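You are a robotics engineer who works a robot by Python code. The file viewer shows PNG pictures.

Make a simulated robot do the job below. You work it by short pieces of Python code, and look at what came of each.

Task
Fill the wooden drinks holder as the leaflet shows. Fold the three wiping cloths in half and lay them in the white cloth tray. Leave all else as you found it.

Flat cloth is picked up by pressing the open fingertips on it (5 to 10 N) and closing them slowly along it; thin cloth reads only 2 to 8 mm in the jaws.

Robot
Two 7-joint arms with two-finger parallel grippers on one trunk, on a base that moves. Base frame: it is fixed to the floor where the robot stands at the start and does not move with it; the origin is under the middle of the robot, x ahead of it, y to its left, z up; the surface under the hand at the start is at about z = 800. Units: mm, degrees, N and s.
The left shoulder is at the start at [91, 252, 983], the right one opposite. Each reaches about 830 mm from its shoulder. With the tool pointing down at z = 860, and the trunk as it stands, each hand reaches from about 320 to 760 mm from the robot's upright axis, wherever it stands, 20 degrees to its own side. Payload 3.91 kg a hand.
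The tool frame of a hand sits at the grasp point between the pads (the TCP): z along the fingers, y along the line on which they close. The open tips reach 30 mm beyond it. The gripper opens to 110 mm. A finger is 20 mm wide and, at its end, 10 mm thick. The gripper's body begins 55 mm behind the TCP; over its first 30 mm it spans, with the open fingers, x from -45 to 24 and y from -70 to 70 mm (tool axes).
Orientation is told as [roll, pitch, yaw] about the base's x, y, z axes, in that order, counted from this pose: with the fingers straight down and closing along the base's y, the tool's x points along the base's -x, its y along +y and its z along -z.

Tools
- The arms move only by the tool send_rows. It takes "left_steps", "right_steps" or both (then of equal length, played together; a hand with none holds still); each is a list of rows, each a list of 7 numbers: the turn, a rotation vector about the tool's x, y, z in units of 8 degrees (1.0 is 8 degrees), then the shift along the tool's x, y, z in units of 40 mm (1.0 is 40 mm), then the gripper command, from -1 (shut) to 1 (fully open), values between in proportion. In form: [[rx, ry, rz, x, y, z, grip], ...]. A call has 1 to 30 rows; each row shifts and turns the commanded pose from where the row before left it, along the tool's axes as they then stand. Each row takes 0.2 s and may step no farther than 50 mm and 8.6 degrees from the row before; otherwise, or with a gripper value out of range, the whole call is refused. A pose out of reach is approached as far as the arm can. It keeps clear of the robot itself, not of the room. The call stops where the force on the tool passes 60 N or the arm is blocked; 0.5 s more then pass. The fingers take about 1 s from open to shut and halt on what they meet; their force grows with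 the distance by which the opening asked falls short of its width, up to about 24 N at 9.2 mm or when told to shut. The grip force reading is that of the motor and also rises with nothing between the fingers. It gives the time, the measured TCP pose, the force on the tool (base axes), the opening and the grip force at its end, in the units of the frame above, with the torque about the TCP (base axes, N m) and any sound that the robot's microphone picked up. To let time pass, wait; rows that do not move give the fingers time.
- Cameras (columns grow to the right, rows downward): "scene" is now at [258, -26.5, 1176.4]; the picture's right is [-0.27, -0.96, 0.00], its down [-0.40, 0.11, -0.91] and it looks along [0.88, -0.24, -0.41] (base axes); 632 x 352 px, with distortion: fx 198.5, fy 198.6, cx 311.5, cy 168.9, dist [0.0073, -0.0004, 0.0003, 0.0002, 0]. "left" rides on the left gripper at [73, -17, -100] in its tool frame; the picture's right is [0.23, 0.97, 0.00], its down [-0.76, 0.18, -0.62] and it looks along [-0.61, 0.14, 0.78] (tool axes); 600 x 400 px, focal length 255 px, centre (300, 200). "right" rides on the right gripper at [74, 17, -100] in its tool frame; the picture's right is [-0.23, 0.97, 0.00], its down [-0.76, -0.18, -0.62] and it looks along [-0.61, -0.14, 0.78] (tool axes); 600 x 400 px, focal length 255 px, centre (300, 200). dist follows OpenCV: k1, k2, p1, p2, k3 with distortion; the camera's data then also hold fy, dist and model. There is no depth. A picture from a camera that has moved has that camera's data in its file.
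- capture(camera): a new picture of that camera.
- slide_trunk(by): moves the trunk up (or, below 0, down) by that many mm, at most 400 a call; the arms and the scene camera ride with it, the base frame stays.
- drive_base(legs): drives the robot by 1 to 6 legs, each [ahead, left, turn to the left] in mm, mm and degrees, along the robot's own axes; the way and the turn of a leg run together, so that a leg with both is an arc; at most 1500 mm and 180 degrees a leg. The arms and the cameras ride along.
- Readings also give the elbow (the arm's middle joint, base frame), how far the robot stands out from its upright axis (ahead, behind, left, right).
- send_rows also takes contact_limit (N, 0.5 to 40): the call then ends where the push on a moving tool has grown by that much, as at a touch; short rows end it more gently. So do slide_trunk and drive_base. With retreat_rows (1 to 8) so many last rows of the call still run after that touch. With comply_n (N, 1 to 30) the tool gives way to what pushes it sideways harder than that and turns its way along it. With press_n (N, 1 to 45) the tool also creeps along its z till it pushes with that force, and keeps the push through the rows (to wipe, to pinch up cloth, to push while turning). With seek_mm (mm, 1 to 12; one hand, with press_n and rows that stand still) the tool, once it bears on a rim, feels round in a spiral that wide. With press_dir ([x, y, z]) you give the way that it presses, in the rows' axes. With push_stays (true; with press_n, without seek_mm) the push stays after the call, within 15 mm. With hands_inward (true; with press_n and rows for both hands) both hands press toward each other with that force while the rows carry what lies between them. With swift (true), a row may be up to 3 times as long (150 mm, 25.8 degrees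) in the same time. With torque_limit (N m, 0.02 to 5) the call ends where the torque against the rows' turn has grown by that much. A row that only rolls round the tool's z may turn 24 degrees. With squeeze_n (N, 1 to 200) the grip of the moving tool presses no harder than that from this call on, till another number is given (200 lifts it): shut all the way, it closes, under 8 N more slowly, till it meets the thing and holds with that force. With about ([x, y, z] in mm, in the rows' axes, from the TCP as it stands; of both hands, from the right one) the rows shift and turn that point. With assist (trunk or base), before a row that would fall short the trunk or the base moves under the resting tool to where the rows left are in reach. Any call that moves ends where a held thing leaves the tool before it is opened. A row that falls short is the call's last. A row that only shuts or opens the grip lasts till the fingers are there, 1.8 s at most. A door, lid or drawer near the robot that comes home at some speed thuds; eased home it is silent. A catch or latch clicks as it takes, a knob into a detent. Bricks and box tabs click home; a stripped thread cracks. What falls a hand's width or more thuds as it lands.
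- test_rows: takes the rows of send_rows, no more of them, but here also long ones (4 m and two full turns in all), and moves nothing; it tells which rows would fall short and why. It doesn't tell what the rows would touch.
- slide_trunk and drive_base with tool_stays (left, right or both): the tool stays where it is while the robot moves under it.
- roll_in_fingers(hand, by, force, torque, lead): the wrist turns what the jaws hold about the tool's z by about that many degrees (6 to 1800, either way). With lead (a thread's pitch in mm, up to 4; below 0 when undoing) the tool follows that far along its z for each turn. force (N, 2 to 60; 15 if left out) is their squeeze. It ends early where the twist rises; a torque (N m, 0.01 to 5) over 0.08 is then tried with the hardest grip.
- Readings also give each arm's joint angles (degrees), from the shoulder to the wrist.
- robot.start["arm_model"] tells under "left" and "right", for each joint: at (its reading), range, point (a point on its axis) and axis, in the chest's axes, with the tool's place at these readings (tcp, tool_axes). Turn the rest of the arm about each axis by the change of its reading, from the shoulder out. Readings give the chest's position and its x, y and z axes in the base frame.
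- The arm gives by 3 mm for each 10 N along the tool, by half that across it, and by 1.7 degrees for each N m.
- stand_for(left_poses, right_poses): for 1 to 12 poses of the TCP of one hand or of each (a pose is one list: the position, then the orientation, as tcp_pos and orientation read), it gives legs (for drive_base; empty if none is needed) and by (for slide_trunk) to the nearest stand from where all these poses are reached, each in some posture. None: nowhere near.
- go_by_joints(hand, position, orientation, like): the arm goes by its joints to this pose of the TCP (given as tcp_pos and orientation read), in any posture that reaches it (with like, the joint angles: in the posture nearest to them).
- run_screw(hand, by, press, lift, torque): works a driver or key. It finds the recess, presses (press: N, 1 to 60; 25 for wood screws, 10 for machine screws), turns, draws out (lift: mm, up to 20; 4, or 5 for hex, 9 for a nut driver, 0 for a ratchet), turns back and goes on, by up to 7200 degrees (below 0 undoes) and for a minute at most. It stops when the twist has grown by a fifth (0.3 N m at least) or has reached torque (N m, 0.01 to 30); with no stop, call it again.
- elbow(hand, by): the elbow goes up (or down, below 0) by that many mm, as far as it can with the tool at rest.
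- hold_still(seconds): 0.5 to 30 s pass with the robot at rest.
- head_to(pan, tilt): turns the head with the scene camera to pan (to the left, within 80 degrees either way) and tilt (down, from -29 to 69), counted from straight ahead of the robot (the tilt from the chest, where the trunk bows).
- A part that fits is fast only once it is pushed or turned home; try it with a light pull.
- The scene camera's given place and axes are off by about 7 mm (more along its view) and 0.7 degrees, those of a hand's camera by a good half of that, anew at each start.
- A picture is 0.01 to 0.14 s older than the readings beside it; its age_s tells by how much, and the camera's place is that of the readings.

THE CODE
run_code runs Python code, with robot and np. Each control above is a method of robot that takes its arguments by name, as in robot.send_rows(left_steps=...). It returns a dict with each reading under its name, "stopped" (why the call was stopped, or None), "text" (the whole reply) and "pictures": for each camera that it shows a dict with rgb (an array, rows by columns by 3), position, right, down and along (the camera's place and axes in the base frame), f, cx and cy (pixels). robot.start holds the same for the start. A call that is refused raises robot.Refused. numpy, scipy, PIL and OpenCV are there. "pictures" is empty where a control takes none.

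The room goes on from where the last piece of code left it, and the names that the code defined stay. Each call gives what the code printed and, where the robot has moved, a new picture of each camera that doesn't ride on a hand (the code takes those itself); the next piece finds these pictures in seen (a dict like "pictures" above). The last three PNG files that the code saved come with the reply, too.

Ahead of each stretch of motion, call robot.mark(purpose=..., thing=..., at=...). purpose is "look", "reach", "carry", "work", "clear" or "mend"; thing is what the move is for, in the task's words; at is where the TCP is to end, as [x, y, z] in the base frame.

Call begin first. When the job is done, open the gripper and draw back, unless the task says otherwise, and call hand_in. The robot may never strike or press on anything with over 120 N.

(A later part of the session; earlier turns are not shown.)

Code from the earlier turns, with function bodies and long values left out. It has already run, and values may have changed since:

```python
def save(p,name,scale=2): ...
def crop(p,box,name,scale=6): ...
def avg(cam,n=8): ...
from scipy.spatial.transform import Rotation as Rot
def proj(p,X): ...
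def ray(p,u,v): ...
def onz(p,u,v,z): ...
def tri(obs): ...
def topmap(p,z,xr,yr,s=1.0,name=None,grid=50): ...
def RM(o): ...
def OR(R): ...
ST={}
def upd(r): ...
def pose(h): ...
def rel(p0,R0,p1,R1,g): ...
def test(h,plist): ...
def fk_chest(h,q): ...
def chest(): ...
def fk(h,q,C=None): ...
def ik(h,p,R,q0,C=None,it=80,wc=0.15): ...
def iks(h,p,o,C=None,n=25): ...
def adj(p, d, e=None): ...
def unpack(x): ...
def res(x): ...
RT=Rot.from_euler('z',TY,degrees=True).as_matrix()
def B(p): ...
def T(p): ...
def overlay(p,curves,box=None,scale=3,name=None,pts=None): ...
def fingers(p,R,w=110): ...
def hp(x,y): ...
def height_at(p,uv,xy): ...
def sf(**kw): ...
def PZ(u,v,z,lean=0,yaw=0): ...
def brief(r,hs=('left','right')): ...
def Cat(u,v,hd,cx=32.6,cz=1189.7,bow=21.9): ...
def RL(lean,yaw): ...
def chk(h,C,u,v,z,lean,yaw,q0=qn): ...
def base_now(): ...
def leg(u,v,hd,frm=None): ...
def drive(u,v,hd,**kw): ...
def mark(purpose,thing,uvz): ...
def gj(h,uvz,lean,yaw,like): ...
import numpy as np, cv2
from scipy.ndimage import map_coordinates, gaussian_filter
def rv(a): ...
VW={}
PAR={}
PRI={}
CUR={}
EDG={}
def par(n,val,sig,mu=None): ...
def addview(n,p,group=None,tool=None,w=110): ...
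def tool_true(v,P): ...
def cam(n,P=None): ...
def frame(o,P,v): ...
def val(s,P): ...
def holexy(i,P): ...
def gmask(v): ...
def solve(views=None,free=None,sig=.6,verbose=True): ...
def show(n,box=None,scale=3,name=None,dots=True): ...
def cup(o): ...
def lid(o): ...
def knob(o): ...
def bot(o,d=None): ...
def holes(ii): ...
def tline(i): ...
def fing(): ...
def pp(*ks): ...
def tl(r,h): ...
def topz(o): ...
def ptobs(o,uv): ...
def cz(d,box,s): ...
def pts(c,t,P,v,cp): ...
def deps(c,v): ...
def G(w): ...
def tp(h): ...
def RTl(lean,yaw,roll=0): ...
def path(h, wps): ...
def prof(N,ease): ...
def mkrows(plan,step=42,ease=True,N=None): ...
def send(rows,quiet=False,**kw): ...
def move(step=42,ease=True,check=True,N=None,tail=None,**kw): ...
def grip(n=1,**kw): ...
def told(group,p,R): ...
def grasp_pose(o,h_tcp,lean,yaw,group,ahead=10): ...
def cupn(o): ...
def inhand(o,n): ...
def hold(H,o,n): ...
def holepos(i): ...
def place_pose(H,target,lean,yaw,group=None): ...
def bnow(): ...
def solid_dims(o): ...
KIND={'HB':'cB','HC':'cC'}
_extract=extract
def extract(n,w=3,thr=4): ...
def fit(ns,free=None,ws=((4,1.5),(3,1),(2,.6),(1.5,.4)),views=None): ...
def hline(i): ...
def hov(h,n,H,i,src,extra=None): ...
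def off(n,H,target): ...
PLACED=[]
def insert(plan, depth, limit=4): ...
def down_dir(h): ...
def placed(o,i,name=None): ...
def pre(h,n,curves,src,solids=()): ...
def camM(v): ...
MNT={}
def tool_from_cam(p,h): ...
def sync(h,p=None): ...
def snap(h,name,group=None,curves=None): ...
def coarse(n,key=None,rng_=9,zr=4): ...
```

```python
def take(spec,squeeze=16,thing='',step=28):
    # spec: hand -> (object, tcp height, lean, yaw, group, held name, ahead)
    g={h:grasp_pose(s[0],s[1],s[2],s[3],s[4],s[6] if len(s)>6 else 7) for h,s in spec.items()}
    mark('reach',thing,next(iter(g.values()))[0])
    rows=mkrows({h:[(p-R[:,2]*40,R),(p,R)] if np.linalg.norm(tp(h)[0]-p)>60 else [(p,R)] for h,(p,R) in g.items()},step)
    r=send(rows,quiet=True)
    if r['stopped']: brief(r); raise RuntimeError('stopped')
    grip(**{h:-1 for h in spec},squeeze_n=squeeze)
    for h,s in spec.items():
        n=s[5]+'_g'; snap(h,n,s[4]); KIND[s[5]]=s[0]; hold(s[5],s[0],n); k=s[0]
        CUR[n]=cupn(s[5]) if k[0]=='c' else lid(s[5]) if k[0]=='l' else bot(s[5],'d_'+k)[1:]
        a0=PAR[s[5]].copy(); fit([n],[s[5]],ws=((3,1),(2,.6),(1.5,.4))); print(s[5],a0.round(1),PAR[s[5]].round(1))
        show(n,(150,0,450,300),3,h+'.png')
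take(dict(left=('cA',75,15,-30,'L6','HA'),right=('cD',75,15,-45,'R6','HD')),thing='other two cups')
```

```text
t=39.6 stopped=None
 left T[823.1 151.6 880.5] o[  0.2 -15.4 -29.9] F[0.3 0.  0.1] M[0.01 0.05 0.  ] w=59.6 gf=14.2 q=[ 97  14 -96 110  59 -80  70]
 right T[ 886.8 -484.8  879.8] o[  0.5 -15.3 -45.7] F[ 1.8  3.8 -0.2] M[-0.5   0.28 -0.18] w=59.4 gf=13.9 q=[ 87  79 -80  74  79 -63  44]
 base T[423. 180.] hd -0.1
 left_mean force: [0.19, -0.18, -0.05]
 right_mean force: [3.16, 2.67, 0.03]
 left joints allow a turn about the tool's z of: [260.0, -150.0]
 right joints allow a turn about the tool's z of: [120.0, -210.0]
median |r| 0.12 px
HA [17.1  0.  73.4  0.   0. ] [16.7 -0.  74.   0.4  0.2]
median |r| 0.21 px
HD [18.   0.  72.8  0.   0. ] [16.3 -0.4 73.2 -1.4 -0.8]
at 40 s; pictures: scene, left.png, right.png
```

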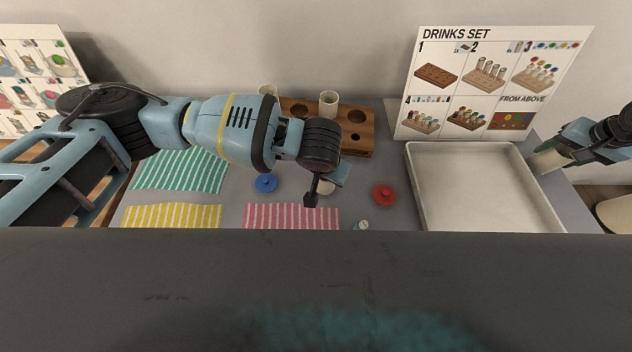

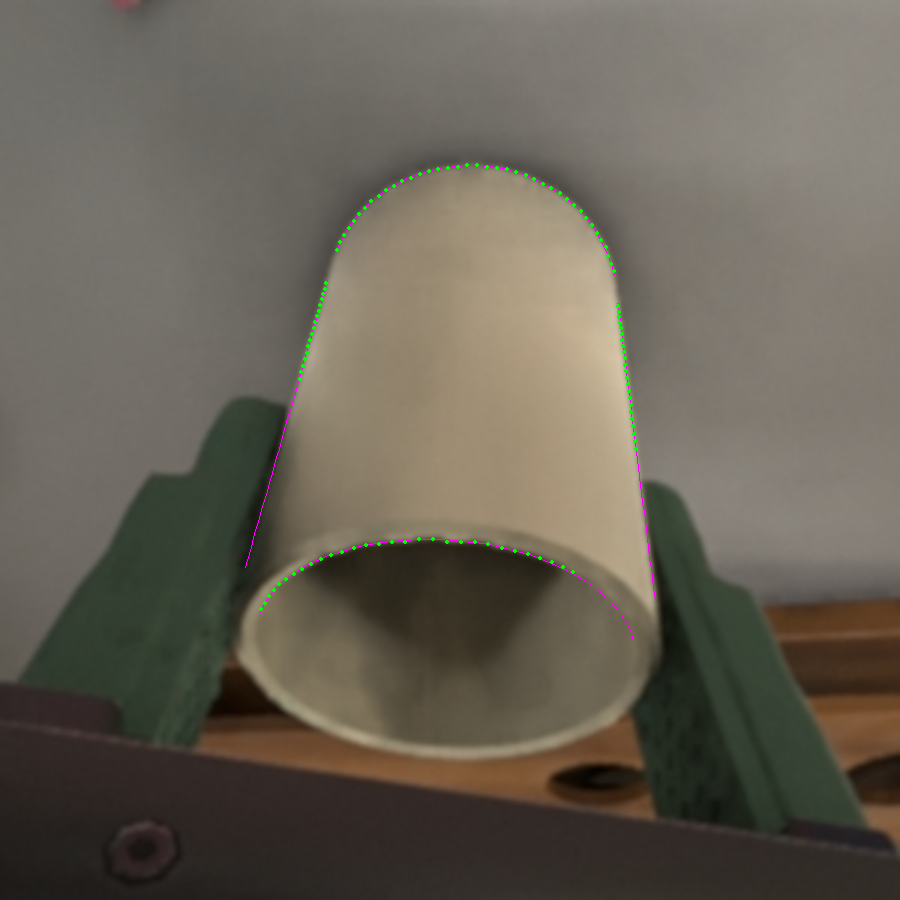

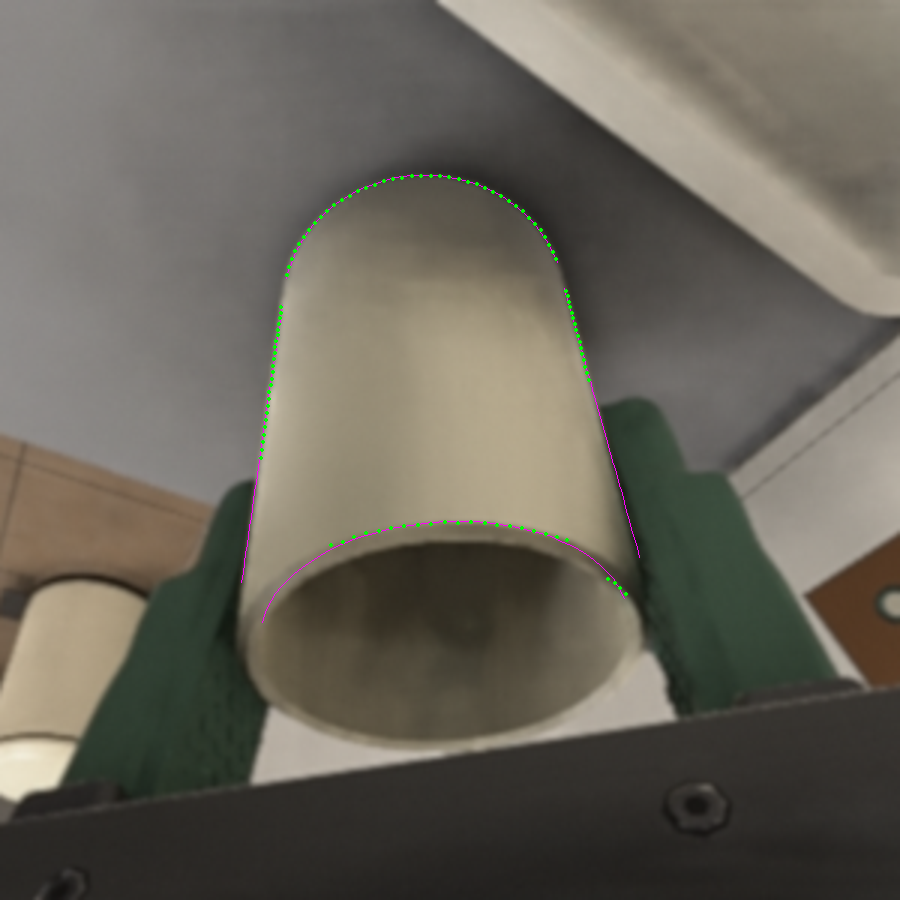

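```python
PAR['HD']=PRI['HD'][0].copy(); CUR['HD_g']=cup('HD'); print(coarse('HD_g','HD',4,2)); fit(['HD_g'],['HD'],ws=((1.5,.6),(1.5,.4))); pp('HD'); show('HD_g',(150,0,450,300),3,'c.png')
pl=place_pose('HA',holepos(1)+[0,0,7],15,-30,'L5'); pr=place_pose('HD',holepos(3)+[0,0,7],15,15,'R5')
l0,lR=tp('left'); r0,rR=tp('right')
mark('carry','other two cups into the back holes',pl[0]-[0,0,30])
if abs(PAR['HD'][3])<1 and abs(PAR['HD'][4])<1:
  move(left=[(l0+[0,0,50],),(l0+[70,25,100],),(pl[0]+[-35,-5,65],pl[1]),(pl[0]+[0,0,30],),pl],
     right=[(r0+[-8,5,60],),([835,-380,985],RTl(15,-35)),([850,-110,990],RTl(15,-5)),([950,15,990],RTl(15,12)),(pr[0]+[-20,0,55],pr[1]),(pr[0]+[0,0,25],),pr],step=45)
  hov('left','L7','HA',1,'L5');hov('right','R7','HD',3,'R5')
  for n in('L7','R7'): print(coarse(n,None,5,2))
  fit(['L7','R7'],['e_L7','e_R7','HA','HD'],ws=((2,.8),(1.5,.4),(1.5,.4)))
  off('L7','HA',holepos(1));off('R7','HD',holepos(3));pp('e_L7','e_R7','HA','HD')
  show('L7',(0,0,550,200),3,'a.png');show('R7',(50,0,600,200),3,'b.png')
```

```text
[ 0.5  -1.75  0.  ]
median |r| 0.10 px
median |r| 0.10 px
HD [16.7 -0.3 72.3 -0.  -0.1] +- [0.1 0.1 0.1 0.1 0.1]
t=44.1 stopped=None
 left T[1079.5  237.3  924.3] o[ -0.3 -15.6 -29.4] F[-0.2  0.1 -0.6] M[-0.01 -0.01  0.  ] w=59.6 gf=14.3 q=[102  10 -85  56  76 -72  17]
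 right T[1052.1   36.9  922. ] o[ -0.1 -15.4  14.3] F[ 0.1  0.  -0.9] M[ 0.01  0.   -0.01] w=59.4 gf=14.2 q=[ 97  25 -78  75  67 -79  35]
 base T[423. 180.] hd -0.1
 left joints allow a turn about the tool's z of: [190.0, -160.0]
 right joints allow a turn about the tool's z of: [180.0, -210.0]
[0.25 0.25 0.  ]
[-0.5 -0.5  0. ]
median |r| 0.12 px
median |r| 0.12 px
L7 held-target [-0.5   0.49  4.95] tilt [0.17 0.19]
R7 held-target [-0.32  0.96  6.8 ] tilt [-0.43  0.1 ]
e_L7 [-2.04 -3.36 -3.15  0.17  0.01 -0.31] +- [0.4 0.8 0.5 0.1 0.1 0.1]
e_R7 [-1.57  4.91 -1.19 -0.17 -0.09  0.7 ] +- [0.2 0.2 0.3 0.1 0.1 0.1]
HA [17.1 -0.  74.   0.4  0.4] +- [0.1 0.1 0.3 0.1 0.1]
HD [17.1 -0.3 72.  -0.   0. ] +- [0.1 0.1 0.3 0.1 0.1]
at 44 s; pictures: scene, c.png, a.png, b.png
```

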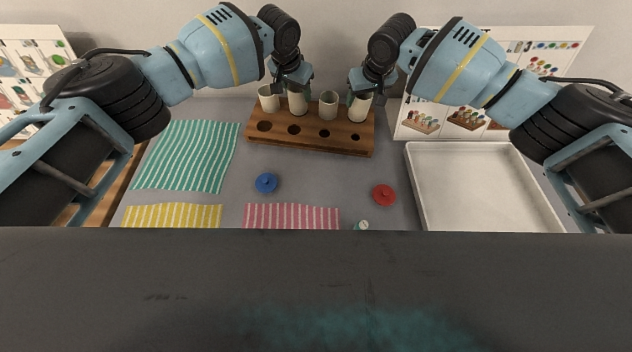

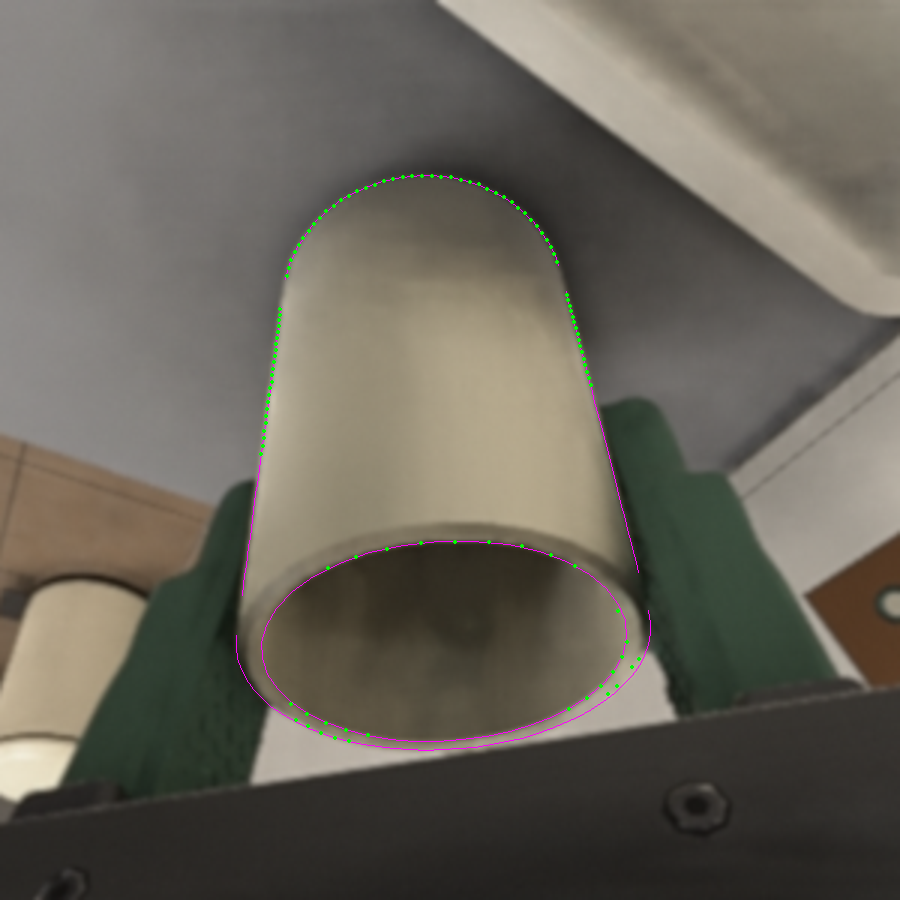

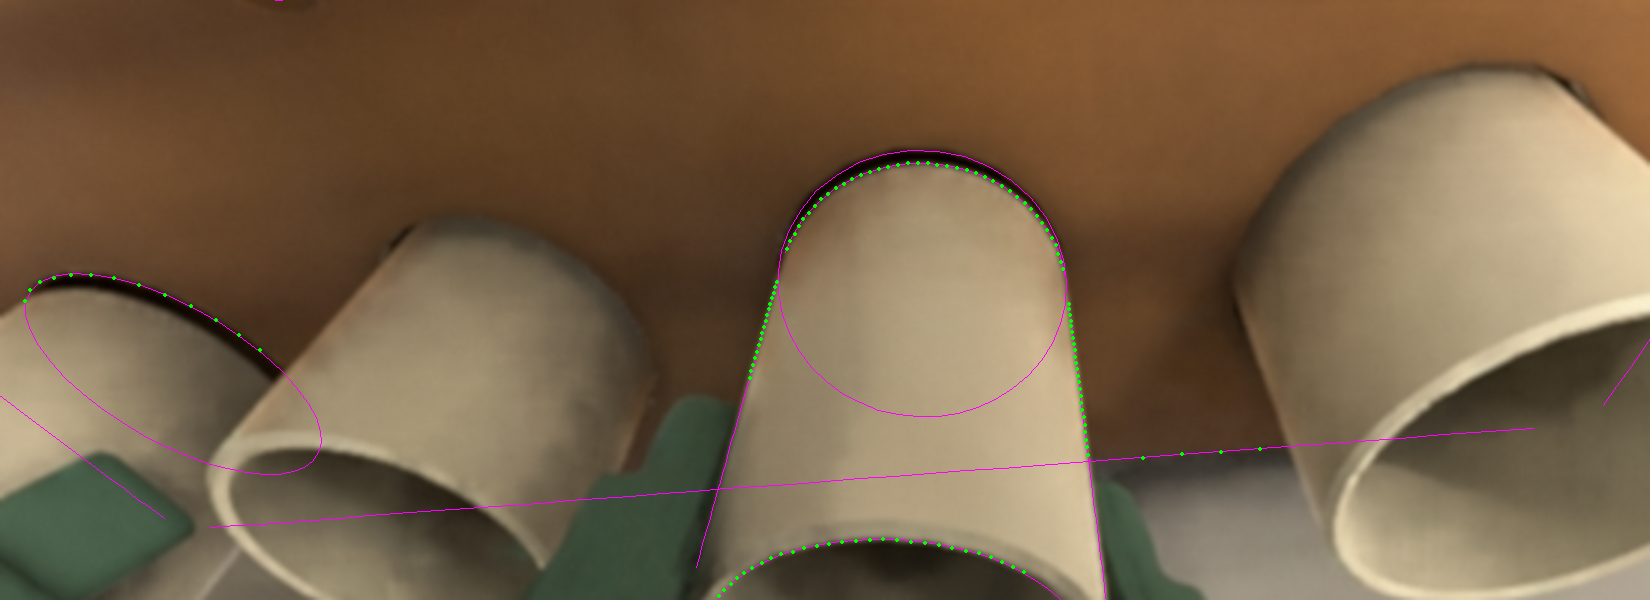

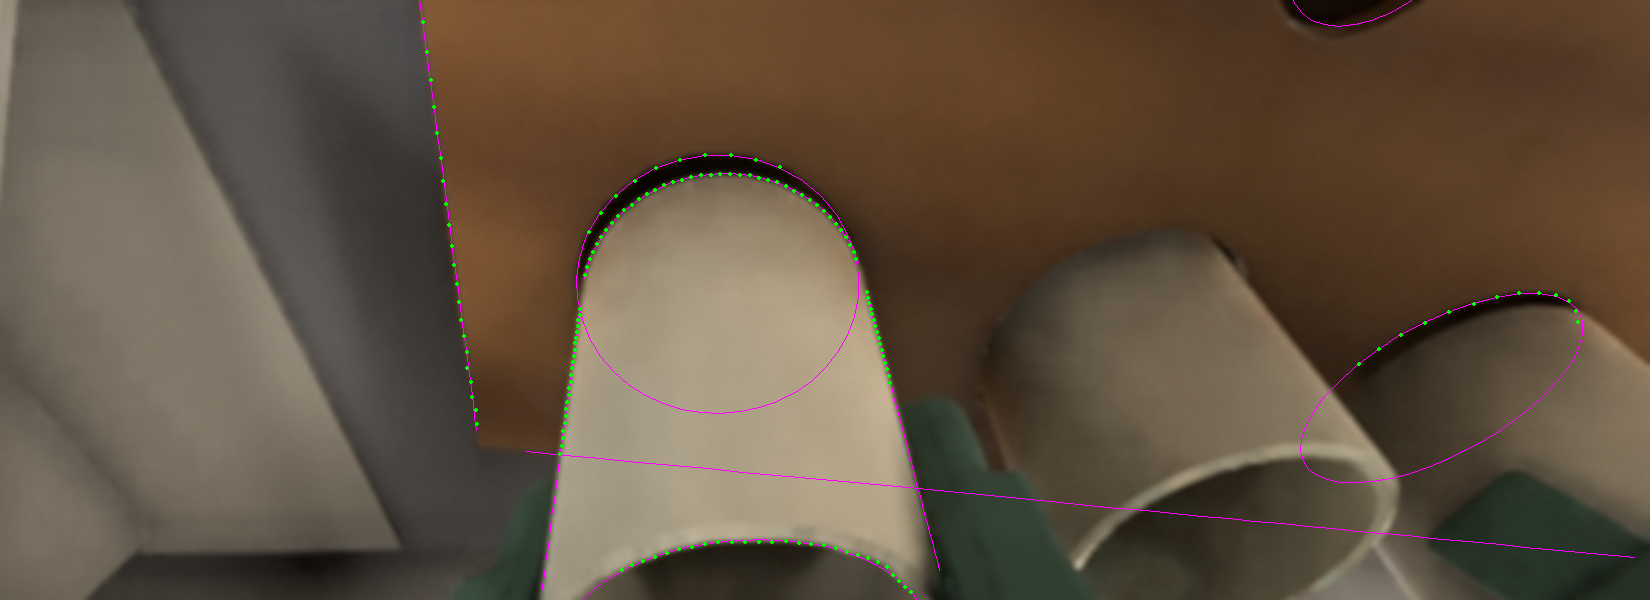

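```python
def extract(n,w=3,thr=4):
    _extract(n,w,thr); v=VW[n]; cp=cam(n)['position']; out=[]
    for c,t,uv,nr in EDG[n]:
        ok=np.ones(len(t),bool)
        if c[0]!='fing':
            X=pts(c,t,PAR,v,cp); s=np.linspace(0.004,.7,200); Q=X[:,None]+s[None,:,None]*(cp-X)[:,None]
            for o in v.get('solids',[]):
                if o==c[1]: continue
                r,h=solid_dims(o); o0,R=frame(o,PAR,v); L=(Q-o0)@R; mg=.8 if o[0]=='H' else 2
                ok&=~((np.hypot(L[...,0],L[...,1])<r+mg)&(L[...,2]>-mg)&(L[...,2]<h+mg)).any(1)
        if ok.sum()>=3: out.append((c,t[ok],uv[ok],nr[ok]))
    EDG[n]=out
fit(['L7','R7'],['e_L7','e_R7','HA','HD'],ws=((1.5,.4),(1.2,.4)))
ol=off('L7','HA',holepos(1));orr=off('R7','HD',holepos(3))
assert np.abs(ol[:2]).max()<2 and np.abs(orr[:2]).max()<2
insert(dict(left=ol,right=orr),25)
```

```text
median |r| 0.08 px
L7 held-target [-0.34  0.66  4.89] tilt [0.2  0.22]
R7 held-target [-0.23  0.92  6.69] tilt [-0.42  0.1 ]
t=46.3 stopped=stopped in row 7 (right hand): the force on the tool changed by as much as was asked; the commanded pose now lies on the row's line, as far along as the tool got
 left T[1079.   236.9  895.9] o[ -0.3 -15.5 -29.3] F[ 0.6 -0.3 -0.9] M[0.03 0.07 0.  ] w=59.6 gf=14.4 q=[ 99  10 -85  54  74 -70  17]
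 right T[1052.4   35.7  892.3] o[ -0.1 -15.3  14.3] F[-0.5  0.1  0.4] M[-0.02  0.01  0.01] w=59.4 gf=14.0 q=[ 94  24 -79  73  65 -76  34]
 base T[423. 180.] hd -0.1
 left joints allow a turn about the tool's z of: [190.0, -160.0]
 right joints allow a turn about the tool's z of: [180.0, -210.0]
 stopped in row 7 (right hand): the force on the tool changed by as much as was asked; the commanded pose now lies on the row's line, as far along as the tool got
left depth 23.3
right depth 23.1
at 46 s; pictures: scene
```

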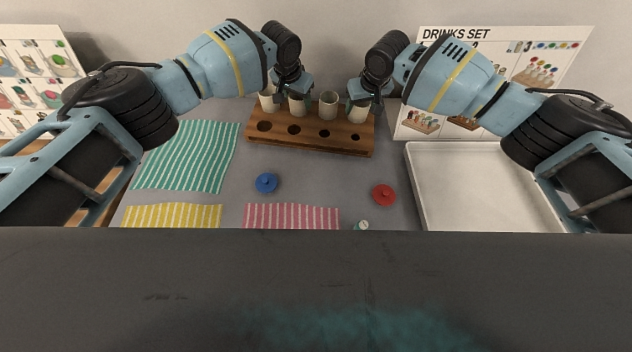

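```python
placed('cA',1);placed('cD',3)
crop(VW['L6'],(470,0,600,90),'a.png',9)
c6=cam('L6')
for o,uv in(('lb',(1113,60)),('lr',(247,218))): print(height_at(c6,np.array(uv)/2-.25,PAR[o])-PAR['zt'])
PAR['lidd'][3:]=[9,25]
CUR['L6']+=knob('lb')+knob('lr'); fit(['L6'],['lidd'],ws=((3,.8),(1.5,.4),(1.5,.4)),views=['L6','R0','L0']); pp('lidd')
show('L6',(470,0,600,90),9,'b.png'); show('L6',(80,50,180,140),9,'c.png')
C=Cat(423,180,0)
chk('left',C,793,-15,848,15,-40,ST['left_joint angles']);chk('right',C,572,-432,848,15,-60,[87,79,-80,74,79,-63,44]);chk('right',C,572,-432,848,15,-75,[87,79,-80,74,79,-63,44])
```

```text
[24.15995719]
[22.04590571]
median |r| 0.20 px
median |r| 0.20 px
lidd [32.   7.2  7.2  8.6 24.3] +- [0.1 0.2 0.1 0.1 0.1]
left (793, -15, 848, 15, -40) [ 88. -14. -94.  82.  54. -81.  58.] err 0.0 marg 9 [ 762.  325. 1050.]
right (572, -432, 848, 15, -60) [ 56. 120. -95. 123.  52. -28.  92.] err 0.0 marg 21 [ 392. -375. 1298.]
right (572, -432, 848, 15, -75) [ 59. 119. -94. 123.  55. -35. 105.] err 0.0 marg 21 [ 390. -377. 1289.]
at 46 s; pictures: a.png, b.png, c.png
```

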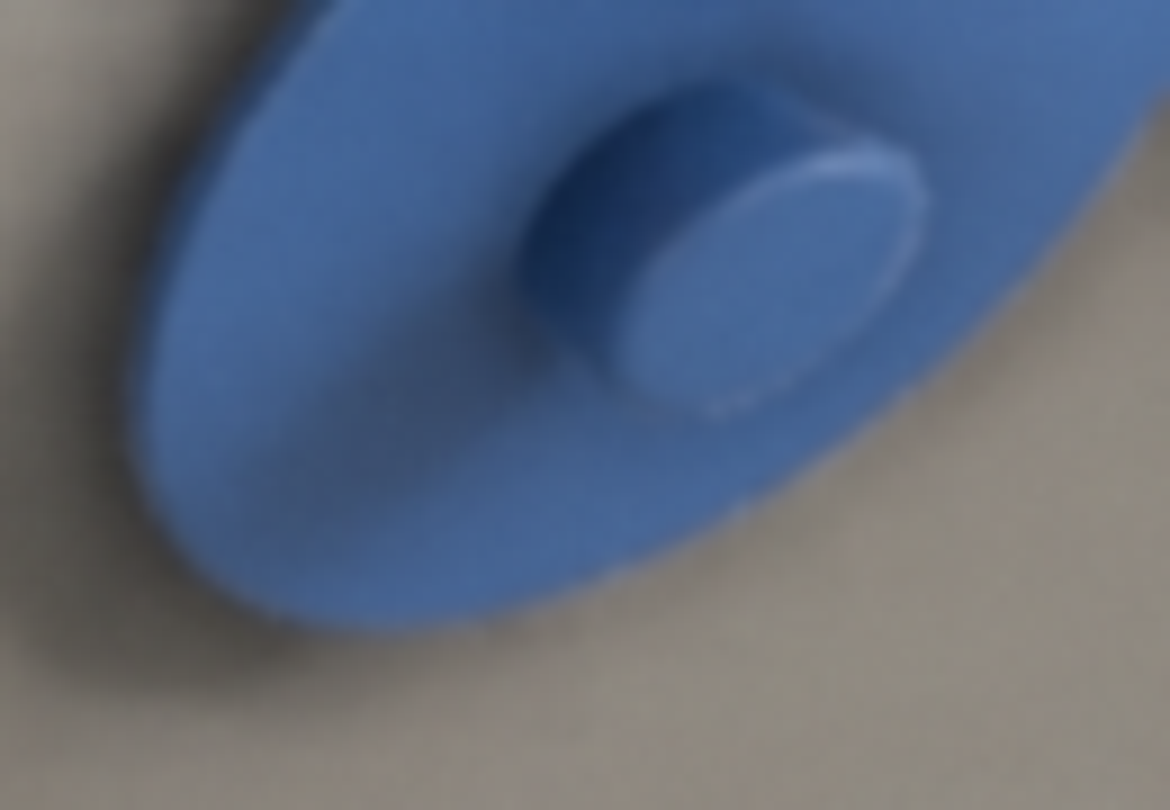

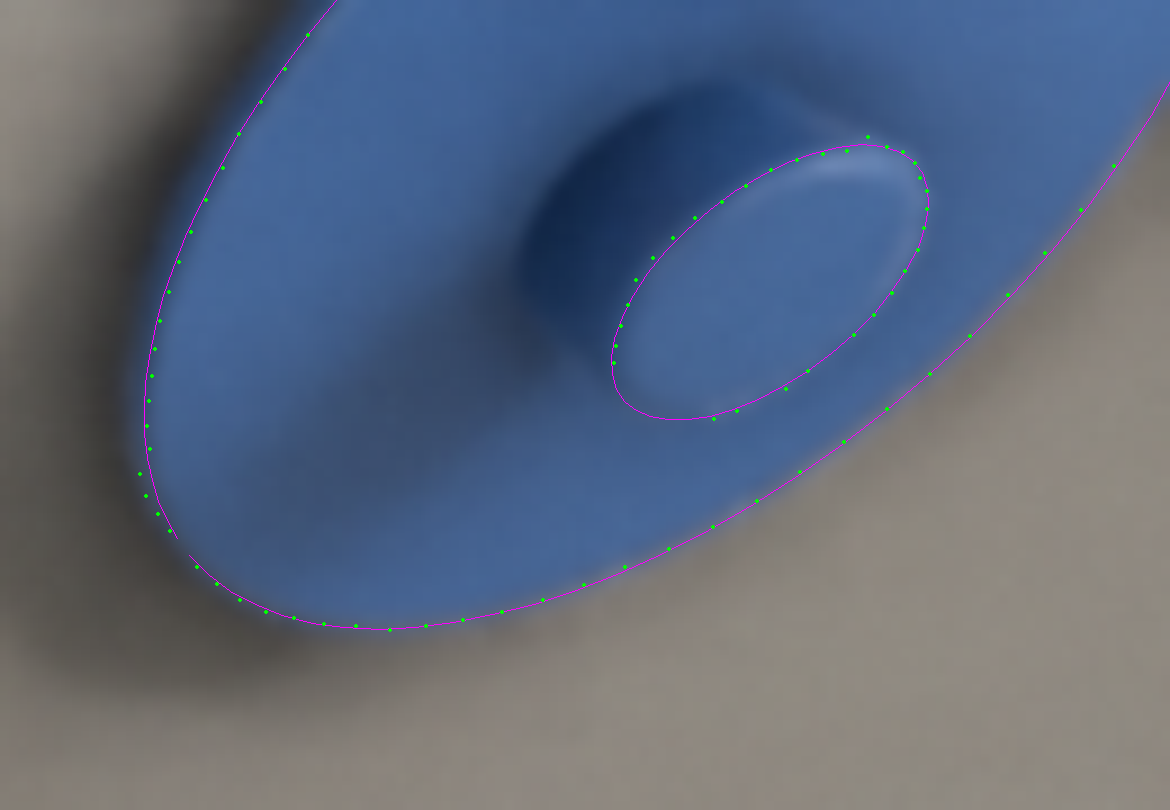

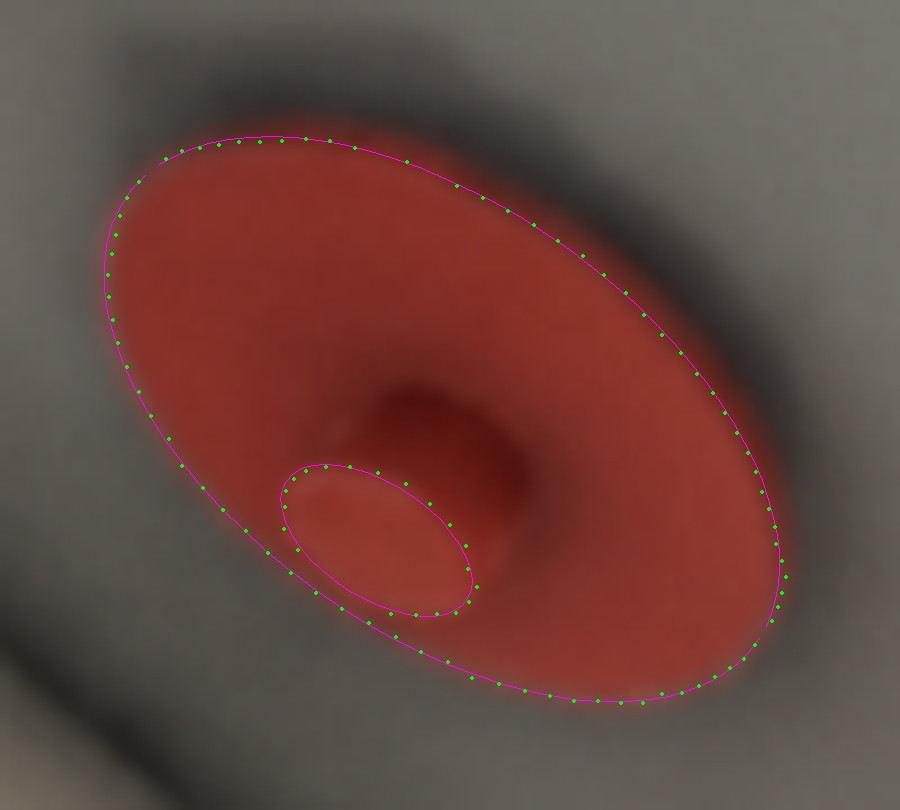

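```python
LH=40.5
gl=grasp_pose('lr',LH,15,-55,'L6',22)
l0,lR=tp('left'); r0,rR=tp('right')
planL=[(l0+[-8,4,55],None,G(71)),(l0+[-60,-10,90],None,G(71)),([900,110,975],RTl(15,-45),G(50)),(gl[0]-gl[1][:,2]*70,gl[1],G(42))]
planR=[(r0+[-8,-2,55],None,G(71)),(r0+[-70,-25,95],None,G(71)),([870,-100,990],RTl(15,10),G(55)),([800,-290,985],RTl(15,10),G(42))]
rows=mkrows(dict(left=planL,right=planR),45)
print(robot.test_rows(**{h+'_steps':v for h,v in rows.items()})['text'])
print(test('left',[(B(p[0]),RT@(p[1] if p[1] is not None else lR)) for p in planL]+[(B(gl[0]),RT@gl[1])])['text'])
```

```text
every row is in reach
every row is in reach
at 46 s; pictures: scene
```

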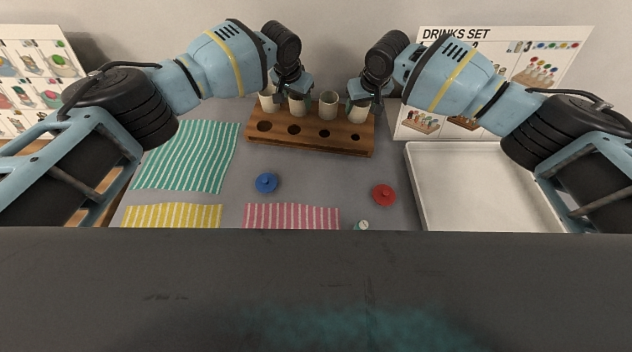

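```python
mark('clear','cups',l0+[0,0,70])
grip(left=G(71),right=G(71))
mark('reach','red lid',planL[-1][0])
move(left=planL,right=planR,step=45)
pre('left','L8',lid('lr')+knob('lr')+fing(),'L6')
print(coarse('L8')); fit(['L8'],['e_L8'],ws=((2,.8),(1.5,.4),(1.5,.4))); pp('e_L8')
show('L8',None,2,'a.png')
snap('scene','S5'); crop(VW['S5'],(220,60,420,180),'b.png',6)
```

```text
t=46.8 stopped=None
 left T[1079.1  236.9  896.2] o[ -0.3 -15.5 -29.3] F[ 0.5 -0.4 -0.2] M[0.05 0.06 0.01] w=70.6 gf=0.1 q=[ 99  10 -85  54  74 -70  17]
 right T[1052.5   35.7  892.2] o[ -0.1 -15.3  14.3] F[-0.1  0.2  0.1] M[-0.04 -0.02  0.  ] w=71.4 gf=0.0 q=[ 94  24 -79  73  65 -76  34]
 base T[423. 180.] hd -0.1
 left_mean force: [0.27, -0.55, -0.43]
 right_mean force: [-0.17, 0.22, 0.15]
 left joints allow a turn about the tool's z of: [190.0, -160.0]
 right joints allow a turn about the tool's z of: [180.0, -210.0]
t=49.9 stopped=None
 left T[780.4   5.5 914. ] o[  0.1 -15.1 -54.6] F[ 0.9  0.5 -0.4] M[-0.08  0.08 -0.03] w=42.6 gf=0.1 q=[ 98  -9 -93  93  65 -80  49]
 right T[ 801.7 -290.2  985.2] o[  0.1 -14.7  10.3] F[-0.   0.3 -0.4] M[-0.05 -0.   -0.02] w=42.6 gf=0.1 q=[ 86  97 -68 122  86 -70  16]
 base T[423. 180.] hd -0.1
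 left joints allow a turn about the tool's z of: [220.0, -140.0]
 right joints allow a turn about the tool's z of: [150.0, -180.0]
[-1.5  1.5  2. ]
median |r| 0.40 px
median |r| 0.37 px
e_L8 [-2.01 -1.61 -2.87 -0.14  0.01 -0.01] +- [0.5 0.5 0.6 0.3 0.3 0.3]
at 50 s; pictures: scene, a.png, b.png
```

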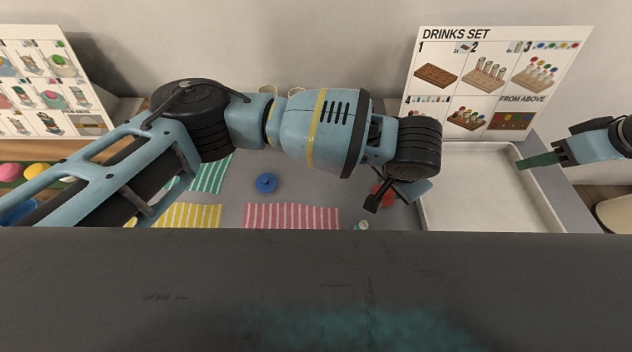

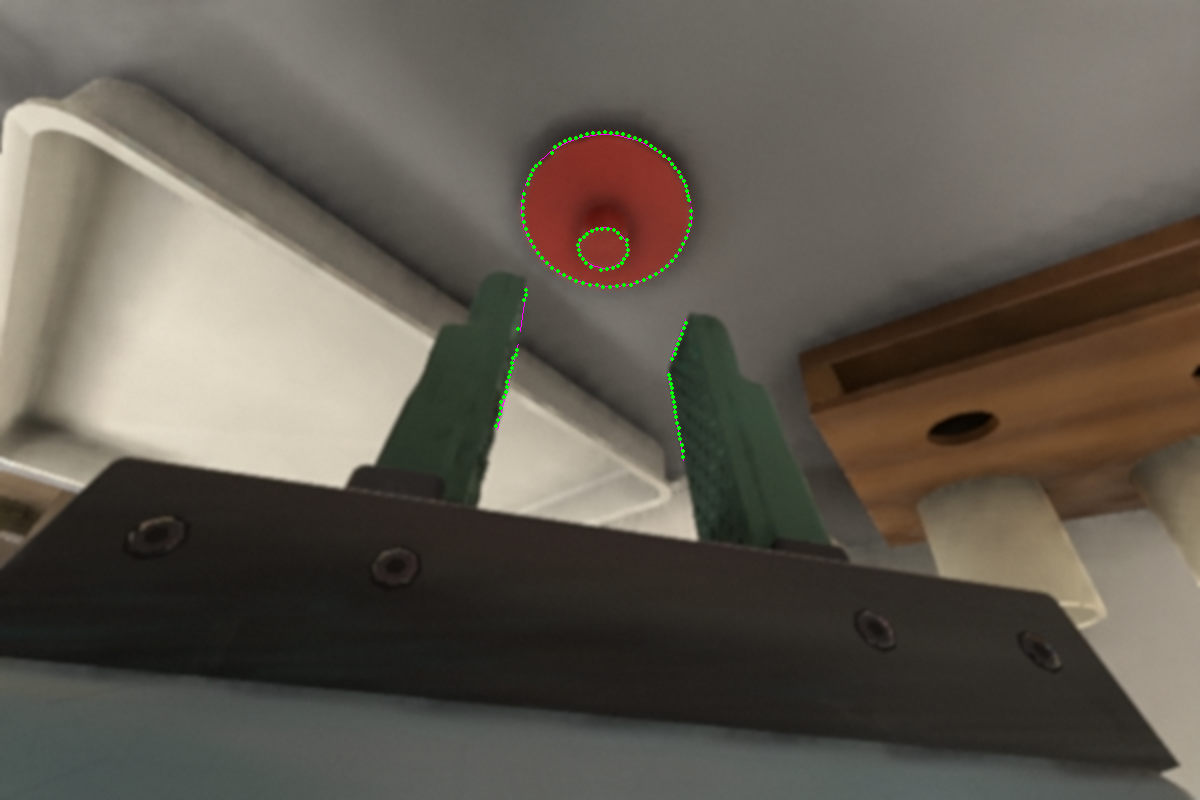

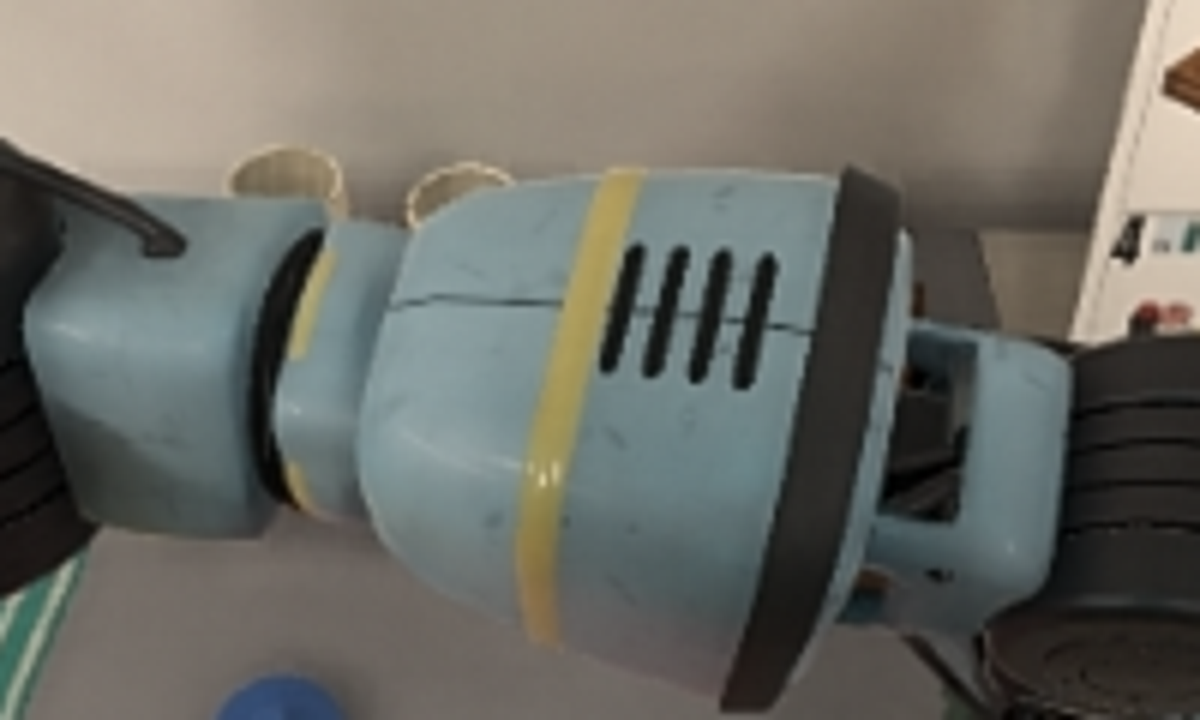

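```python
PAR['lidd'][1]=5.3
CUR['L8']+=holes([7])+[hline(1)]; VW['L8']['solids']=list(PLACED)
fit(['L8'],['e_L8','lidd'],ws=((2,.6),(1.5,.4)),views=['L8']); pp('e_L8','lidd')
LH=42
take(dict(left=('lr',LH,15,-55,'L8','HR',22)),thing='red lid',step=24)
```

```text
median |r| 0.14 px
e_L8 [-0.85 -2.36 -1.45 -0.12  0.28  0.07] +- [0.8 1.  0.9 0.3 0.3 0.3]
lidd [31.2  7.7 10.7  8.7 27.8] +- [0.4 1.6 1.6 0.1 1.4]
t=52.8 stopped=None
 left T[790.2  -7.9 847.5] o[  0.1 -15.1 -55.1] F[ 0.1  0.1 -0.1] M[-0.02  0.01 -0.01] w=16.5 gf=13.8 q=[ 93 -11 -99  84  61 -73  45]
 base T[423. 180.] hd -0.1
 left_mean force: [0.22, 0.16, -0.14]
 right_mean force: [0.28, 0.38, -0.18]
 left joints allow a turn about the tool's z of: [170.0, -150.0]
median |r| 0.13 px
HR [ 5.5  0.  42.3  0.   0. ] [ 5.6 -0.  44.4 -0.1 -0.7]
at 53 s; pictures: scene, left.png
```

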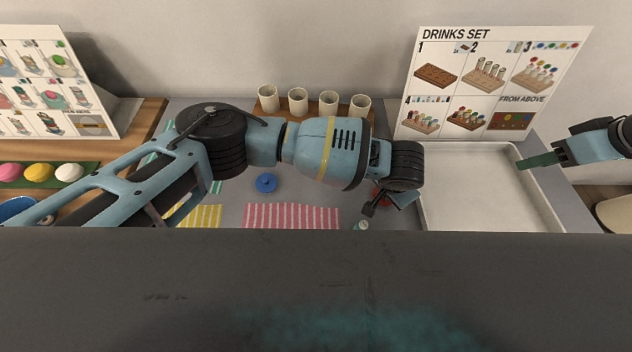

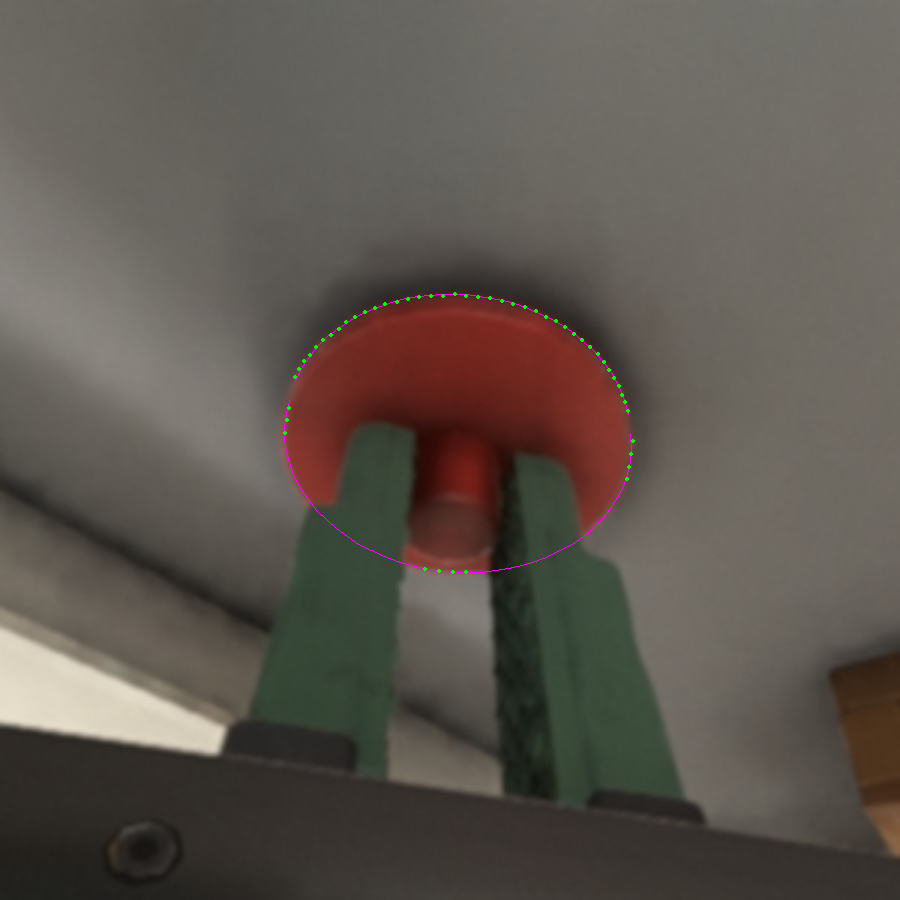

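```python
print(inhand('lr','HR_g')[0])
CUR['HR_g']=lid('lr')
PAR['lidd'][:]=[32,5.3,8,8.8,25]
for it in range(2):
    for n in ('L8','HR_g','L6','L0','R0'): extract(n,2.5 if n in('HR_g',) and it==0 else 1.5)
    solve(sig=.5)
pp('lidd','e_L8','lr','zt','hg','hr','holder','cupd')
CUR['HR_g']=lid('HR'); hold('HR','lr','HR_g'); a0=PAR['HR'].copy(); fit(['HR_g'],['HR'],ws=((2,.6),(1.5,.4))); print(a0.round(1),PAR['HR'].round(1))
show('L8',(240,40,370,170),7,'a.png'); show('HR_g',(230,70,380,220),6,'b.png')
```

```text
[ 5.47916906  0.50994632 42.30344055]
median |r| 0.19 px
median |r| 0.18 px
lidd [31.9  7.1  7.8  8.7 25.6] +- [0.1 0.3 0.3 0.1 0.3]
e_L8 [-1.41 -1.99 -0.31  0.41  0.59 -0.28] +- [0.6 0.7 0.6 0.2 0.1 0.1]
lr [791.9 -14. ] +- [0.7 0.6]
zt [804.6] +- [0.8]
hg [96.2 85.6 36. ] +- [0.2 0.2 0.5]
hr [31.  24.8 20.2 17.  13.8] +- [0.1 0.1 0.2 0.2 0.2]
holder [1073.3  184.1   -8.1] +- [0.7 0.5 0.1]
cupd [30.3 87.  26.9] +- [0.1 0.2 0.1]
median |r| 0.15 px
[ 5.3  0.  42.5  0.   0. ] [ 4.   0.2 44.8 -0.8 -1.5]
at 53 s; pictures: a.png, b.png
```

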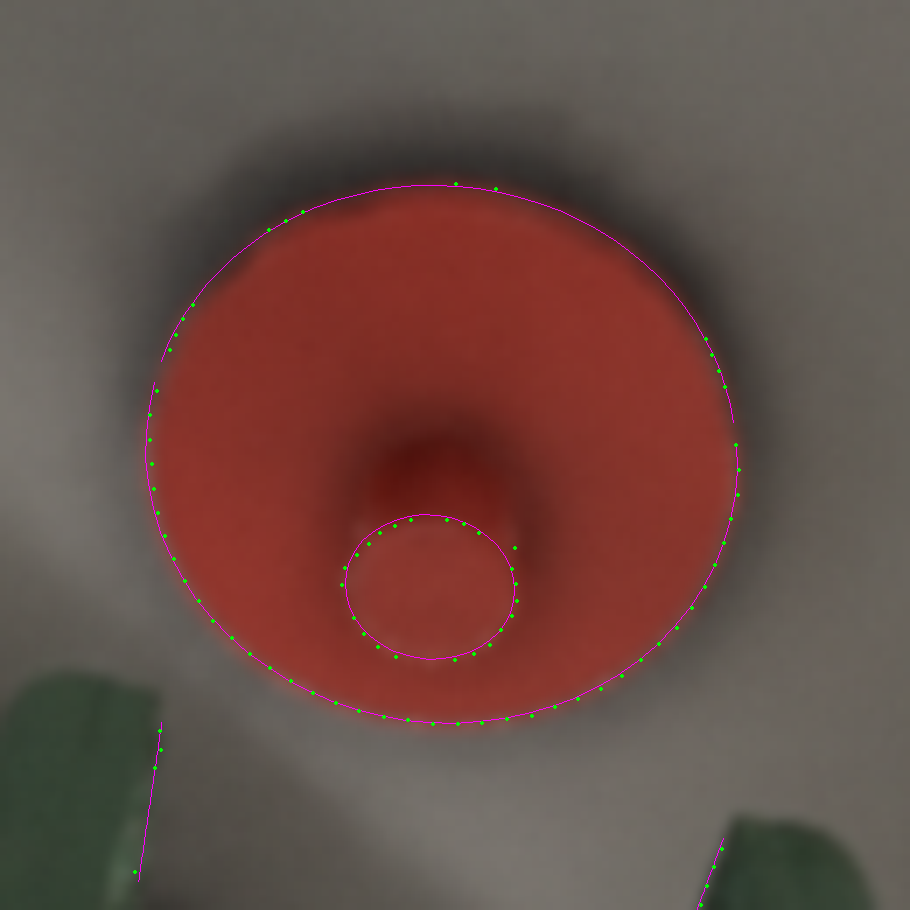

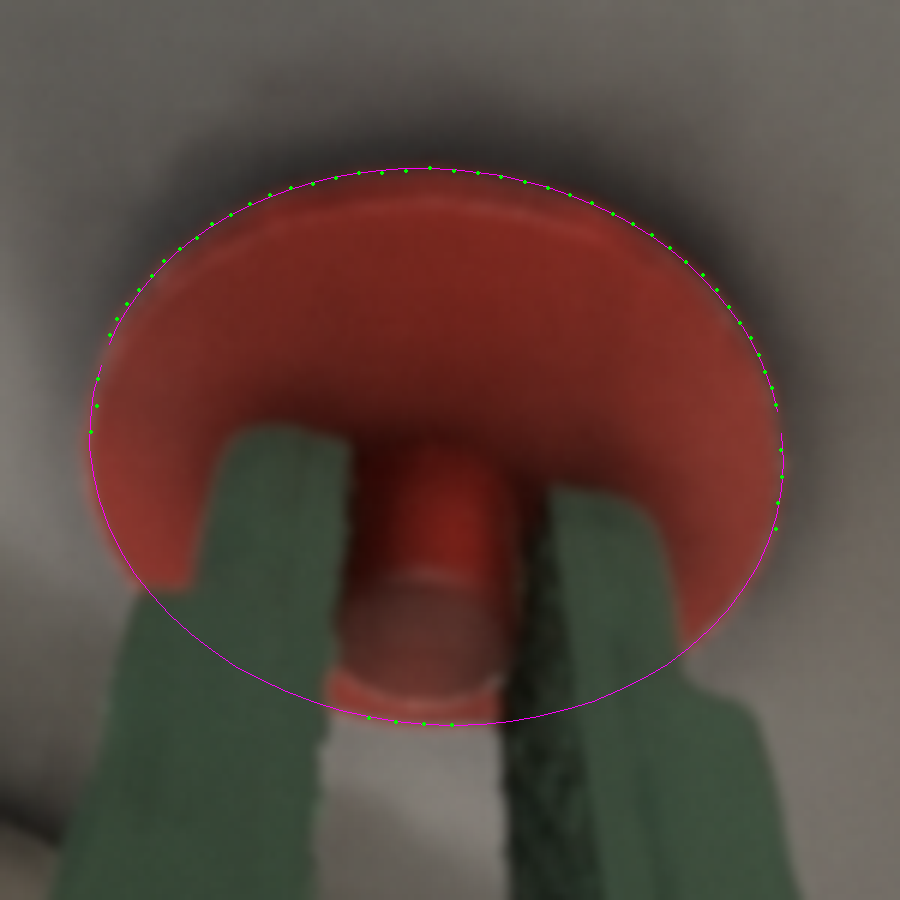

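```python
par('lidc',[31.7,5,8],[1,1,1])
def lidh(o): return [('arc',o,('lidc',0),('lidc',2),'far'),('arc',o,('lidc',0),('lidc',1),'near')]
def holdlid(H,o,n,free=()):
    hold(H,o,n); PRI[H][1][:]=[2,2,.5,.3,.3]; CUR[n]=lidh(H); a0=PAR[H].copy(); fit([n],[H]+list(free),ws=((2.5,.6),(1.5,.4),(1.5,.4))); print(a0.round(1),PAR[H].round(1))
holdlid('HR','lr','HR_g',['lidc']); pp('lidc')
def cuptop(o): return np.r_[PAR[o][:2],PAR['zt'][0]+PAR[o][2]+PAR['cupd'][1]]
pl=place_pose('HR',cuptop('cBp')+[0,0,12],15,-30,'L5'); gr=grasp_pose('lb',LH,15,45,'R5',22)
l0,lR=tp('left'); r0,rR=tp('right')
planL=[(l0+[0,3,55],),([850,110,975],RTl(15,-45)),([990,290,995],pl[1]),(pl[0]+[-12,0,22],),pl]
planR=[([790,-200,990],RTl(15,15)),([770,60,975],RTl(15,35)),(gr[0]-gr[1][:,2]*70+[-12,-50,25],gr[1]),(gr[0]-gr[1][:,2]*70,gr[1])]
rows=mkrows(dict(left=planL,right=planR),45)
print(len(rows['left']),robot.test_rows(**{h+'_steps':v for h,v in rows.items()})['text'])
FL=path('left',planL)[1];FR=path('right',planR)[1]
qL=ST['left_joint angles'];qR=ST['right_joint angles']
def segd(a,b,c,d):
    t=np.linspace(0,1,15)[:,None]; return np.linalg.norm((a+(b-a)*t)[:,None]-(c+(d-c)*t)[None],axis=-1).min()
def armpts(h,p,R,q):
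    q,e,m,el=ik(h,B(p),RT@R,q,it=40); return q,[T(el),p-R[:,2]*190,p]
for x in np.linspace(0,1,9):
    qL,a=armpts('left',*FL(x)[:2],qL); qR,b=armpts('right',*FR(x)[:2],qR)
    print(a[2].round(),b[2].round(),round(min(segd(a[i],a[i+1],b[j],b[j+1]) for i in(0,1) for j in(0,1))))
```

```text
median |r| 0.14 px
median |r| 0.13 px
[ 5.3  0.  42.5  0.   0. ] [ 4.7 -0.1 42.5  0.1 -0.1]
lidc [31.4  5.1  7.9] +- [0.2 0.7 0.7]
15 every row is in reach
[790.  -8. 847.] [ 801. -290.  986.] 307
[791.  -2. 912.] [ 792. -216.  990.] 226
[816.  49. 954.] [ 784. -141.  989.] 197
[853. 114. 976.] [777. -66. 985.] 196
[889. 173. 985.] [771.   8. 980.] 202
[931. 232. 992.] [771.  82. 973.] 220
[979. 281. 995.] [780. 156. 961.] 237
[1041.  321.  991.] [795. 228. 944.] 267
[1090.  333.  961.] [810. 295. 914.] 237
at 53 s; pictures: scene
```

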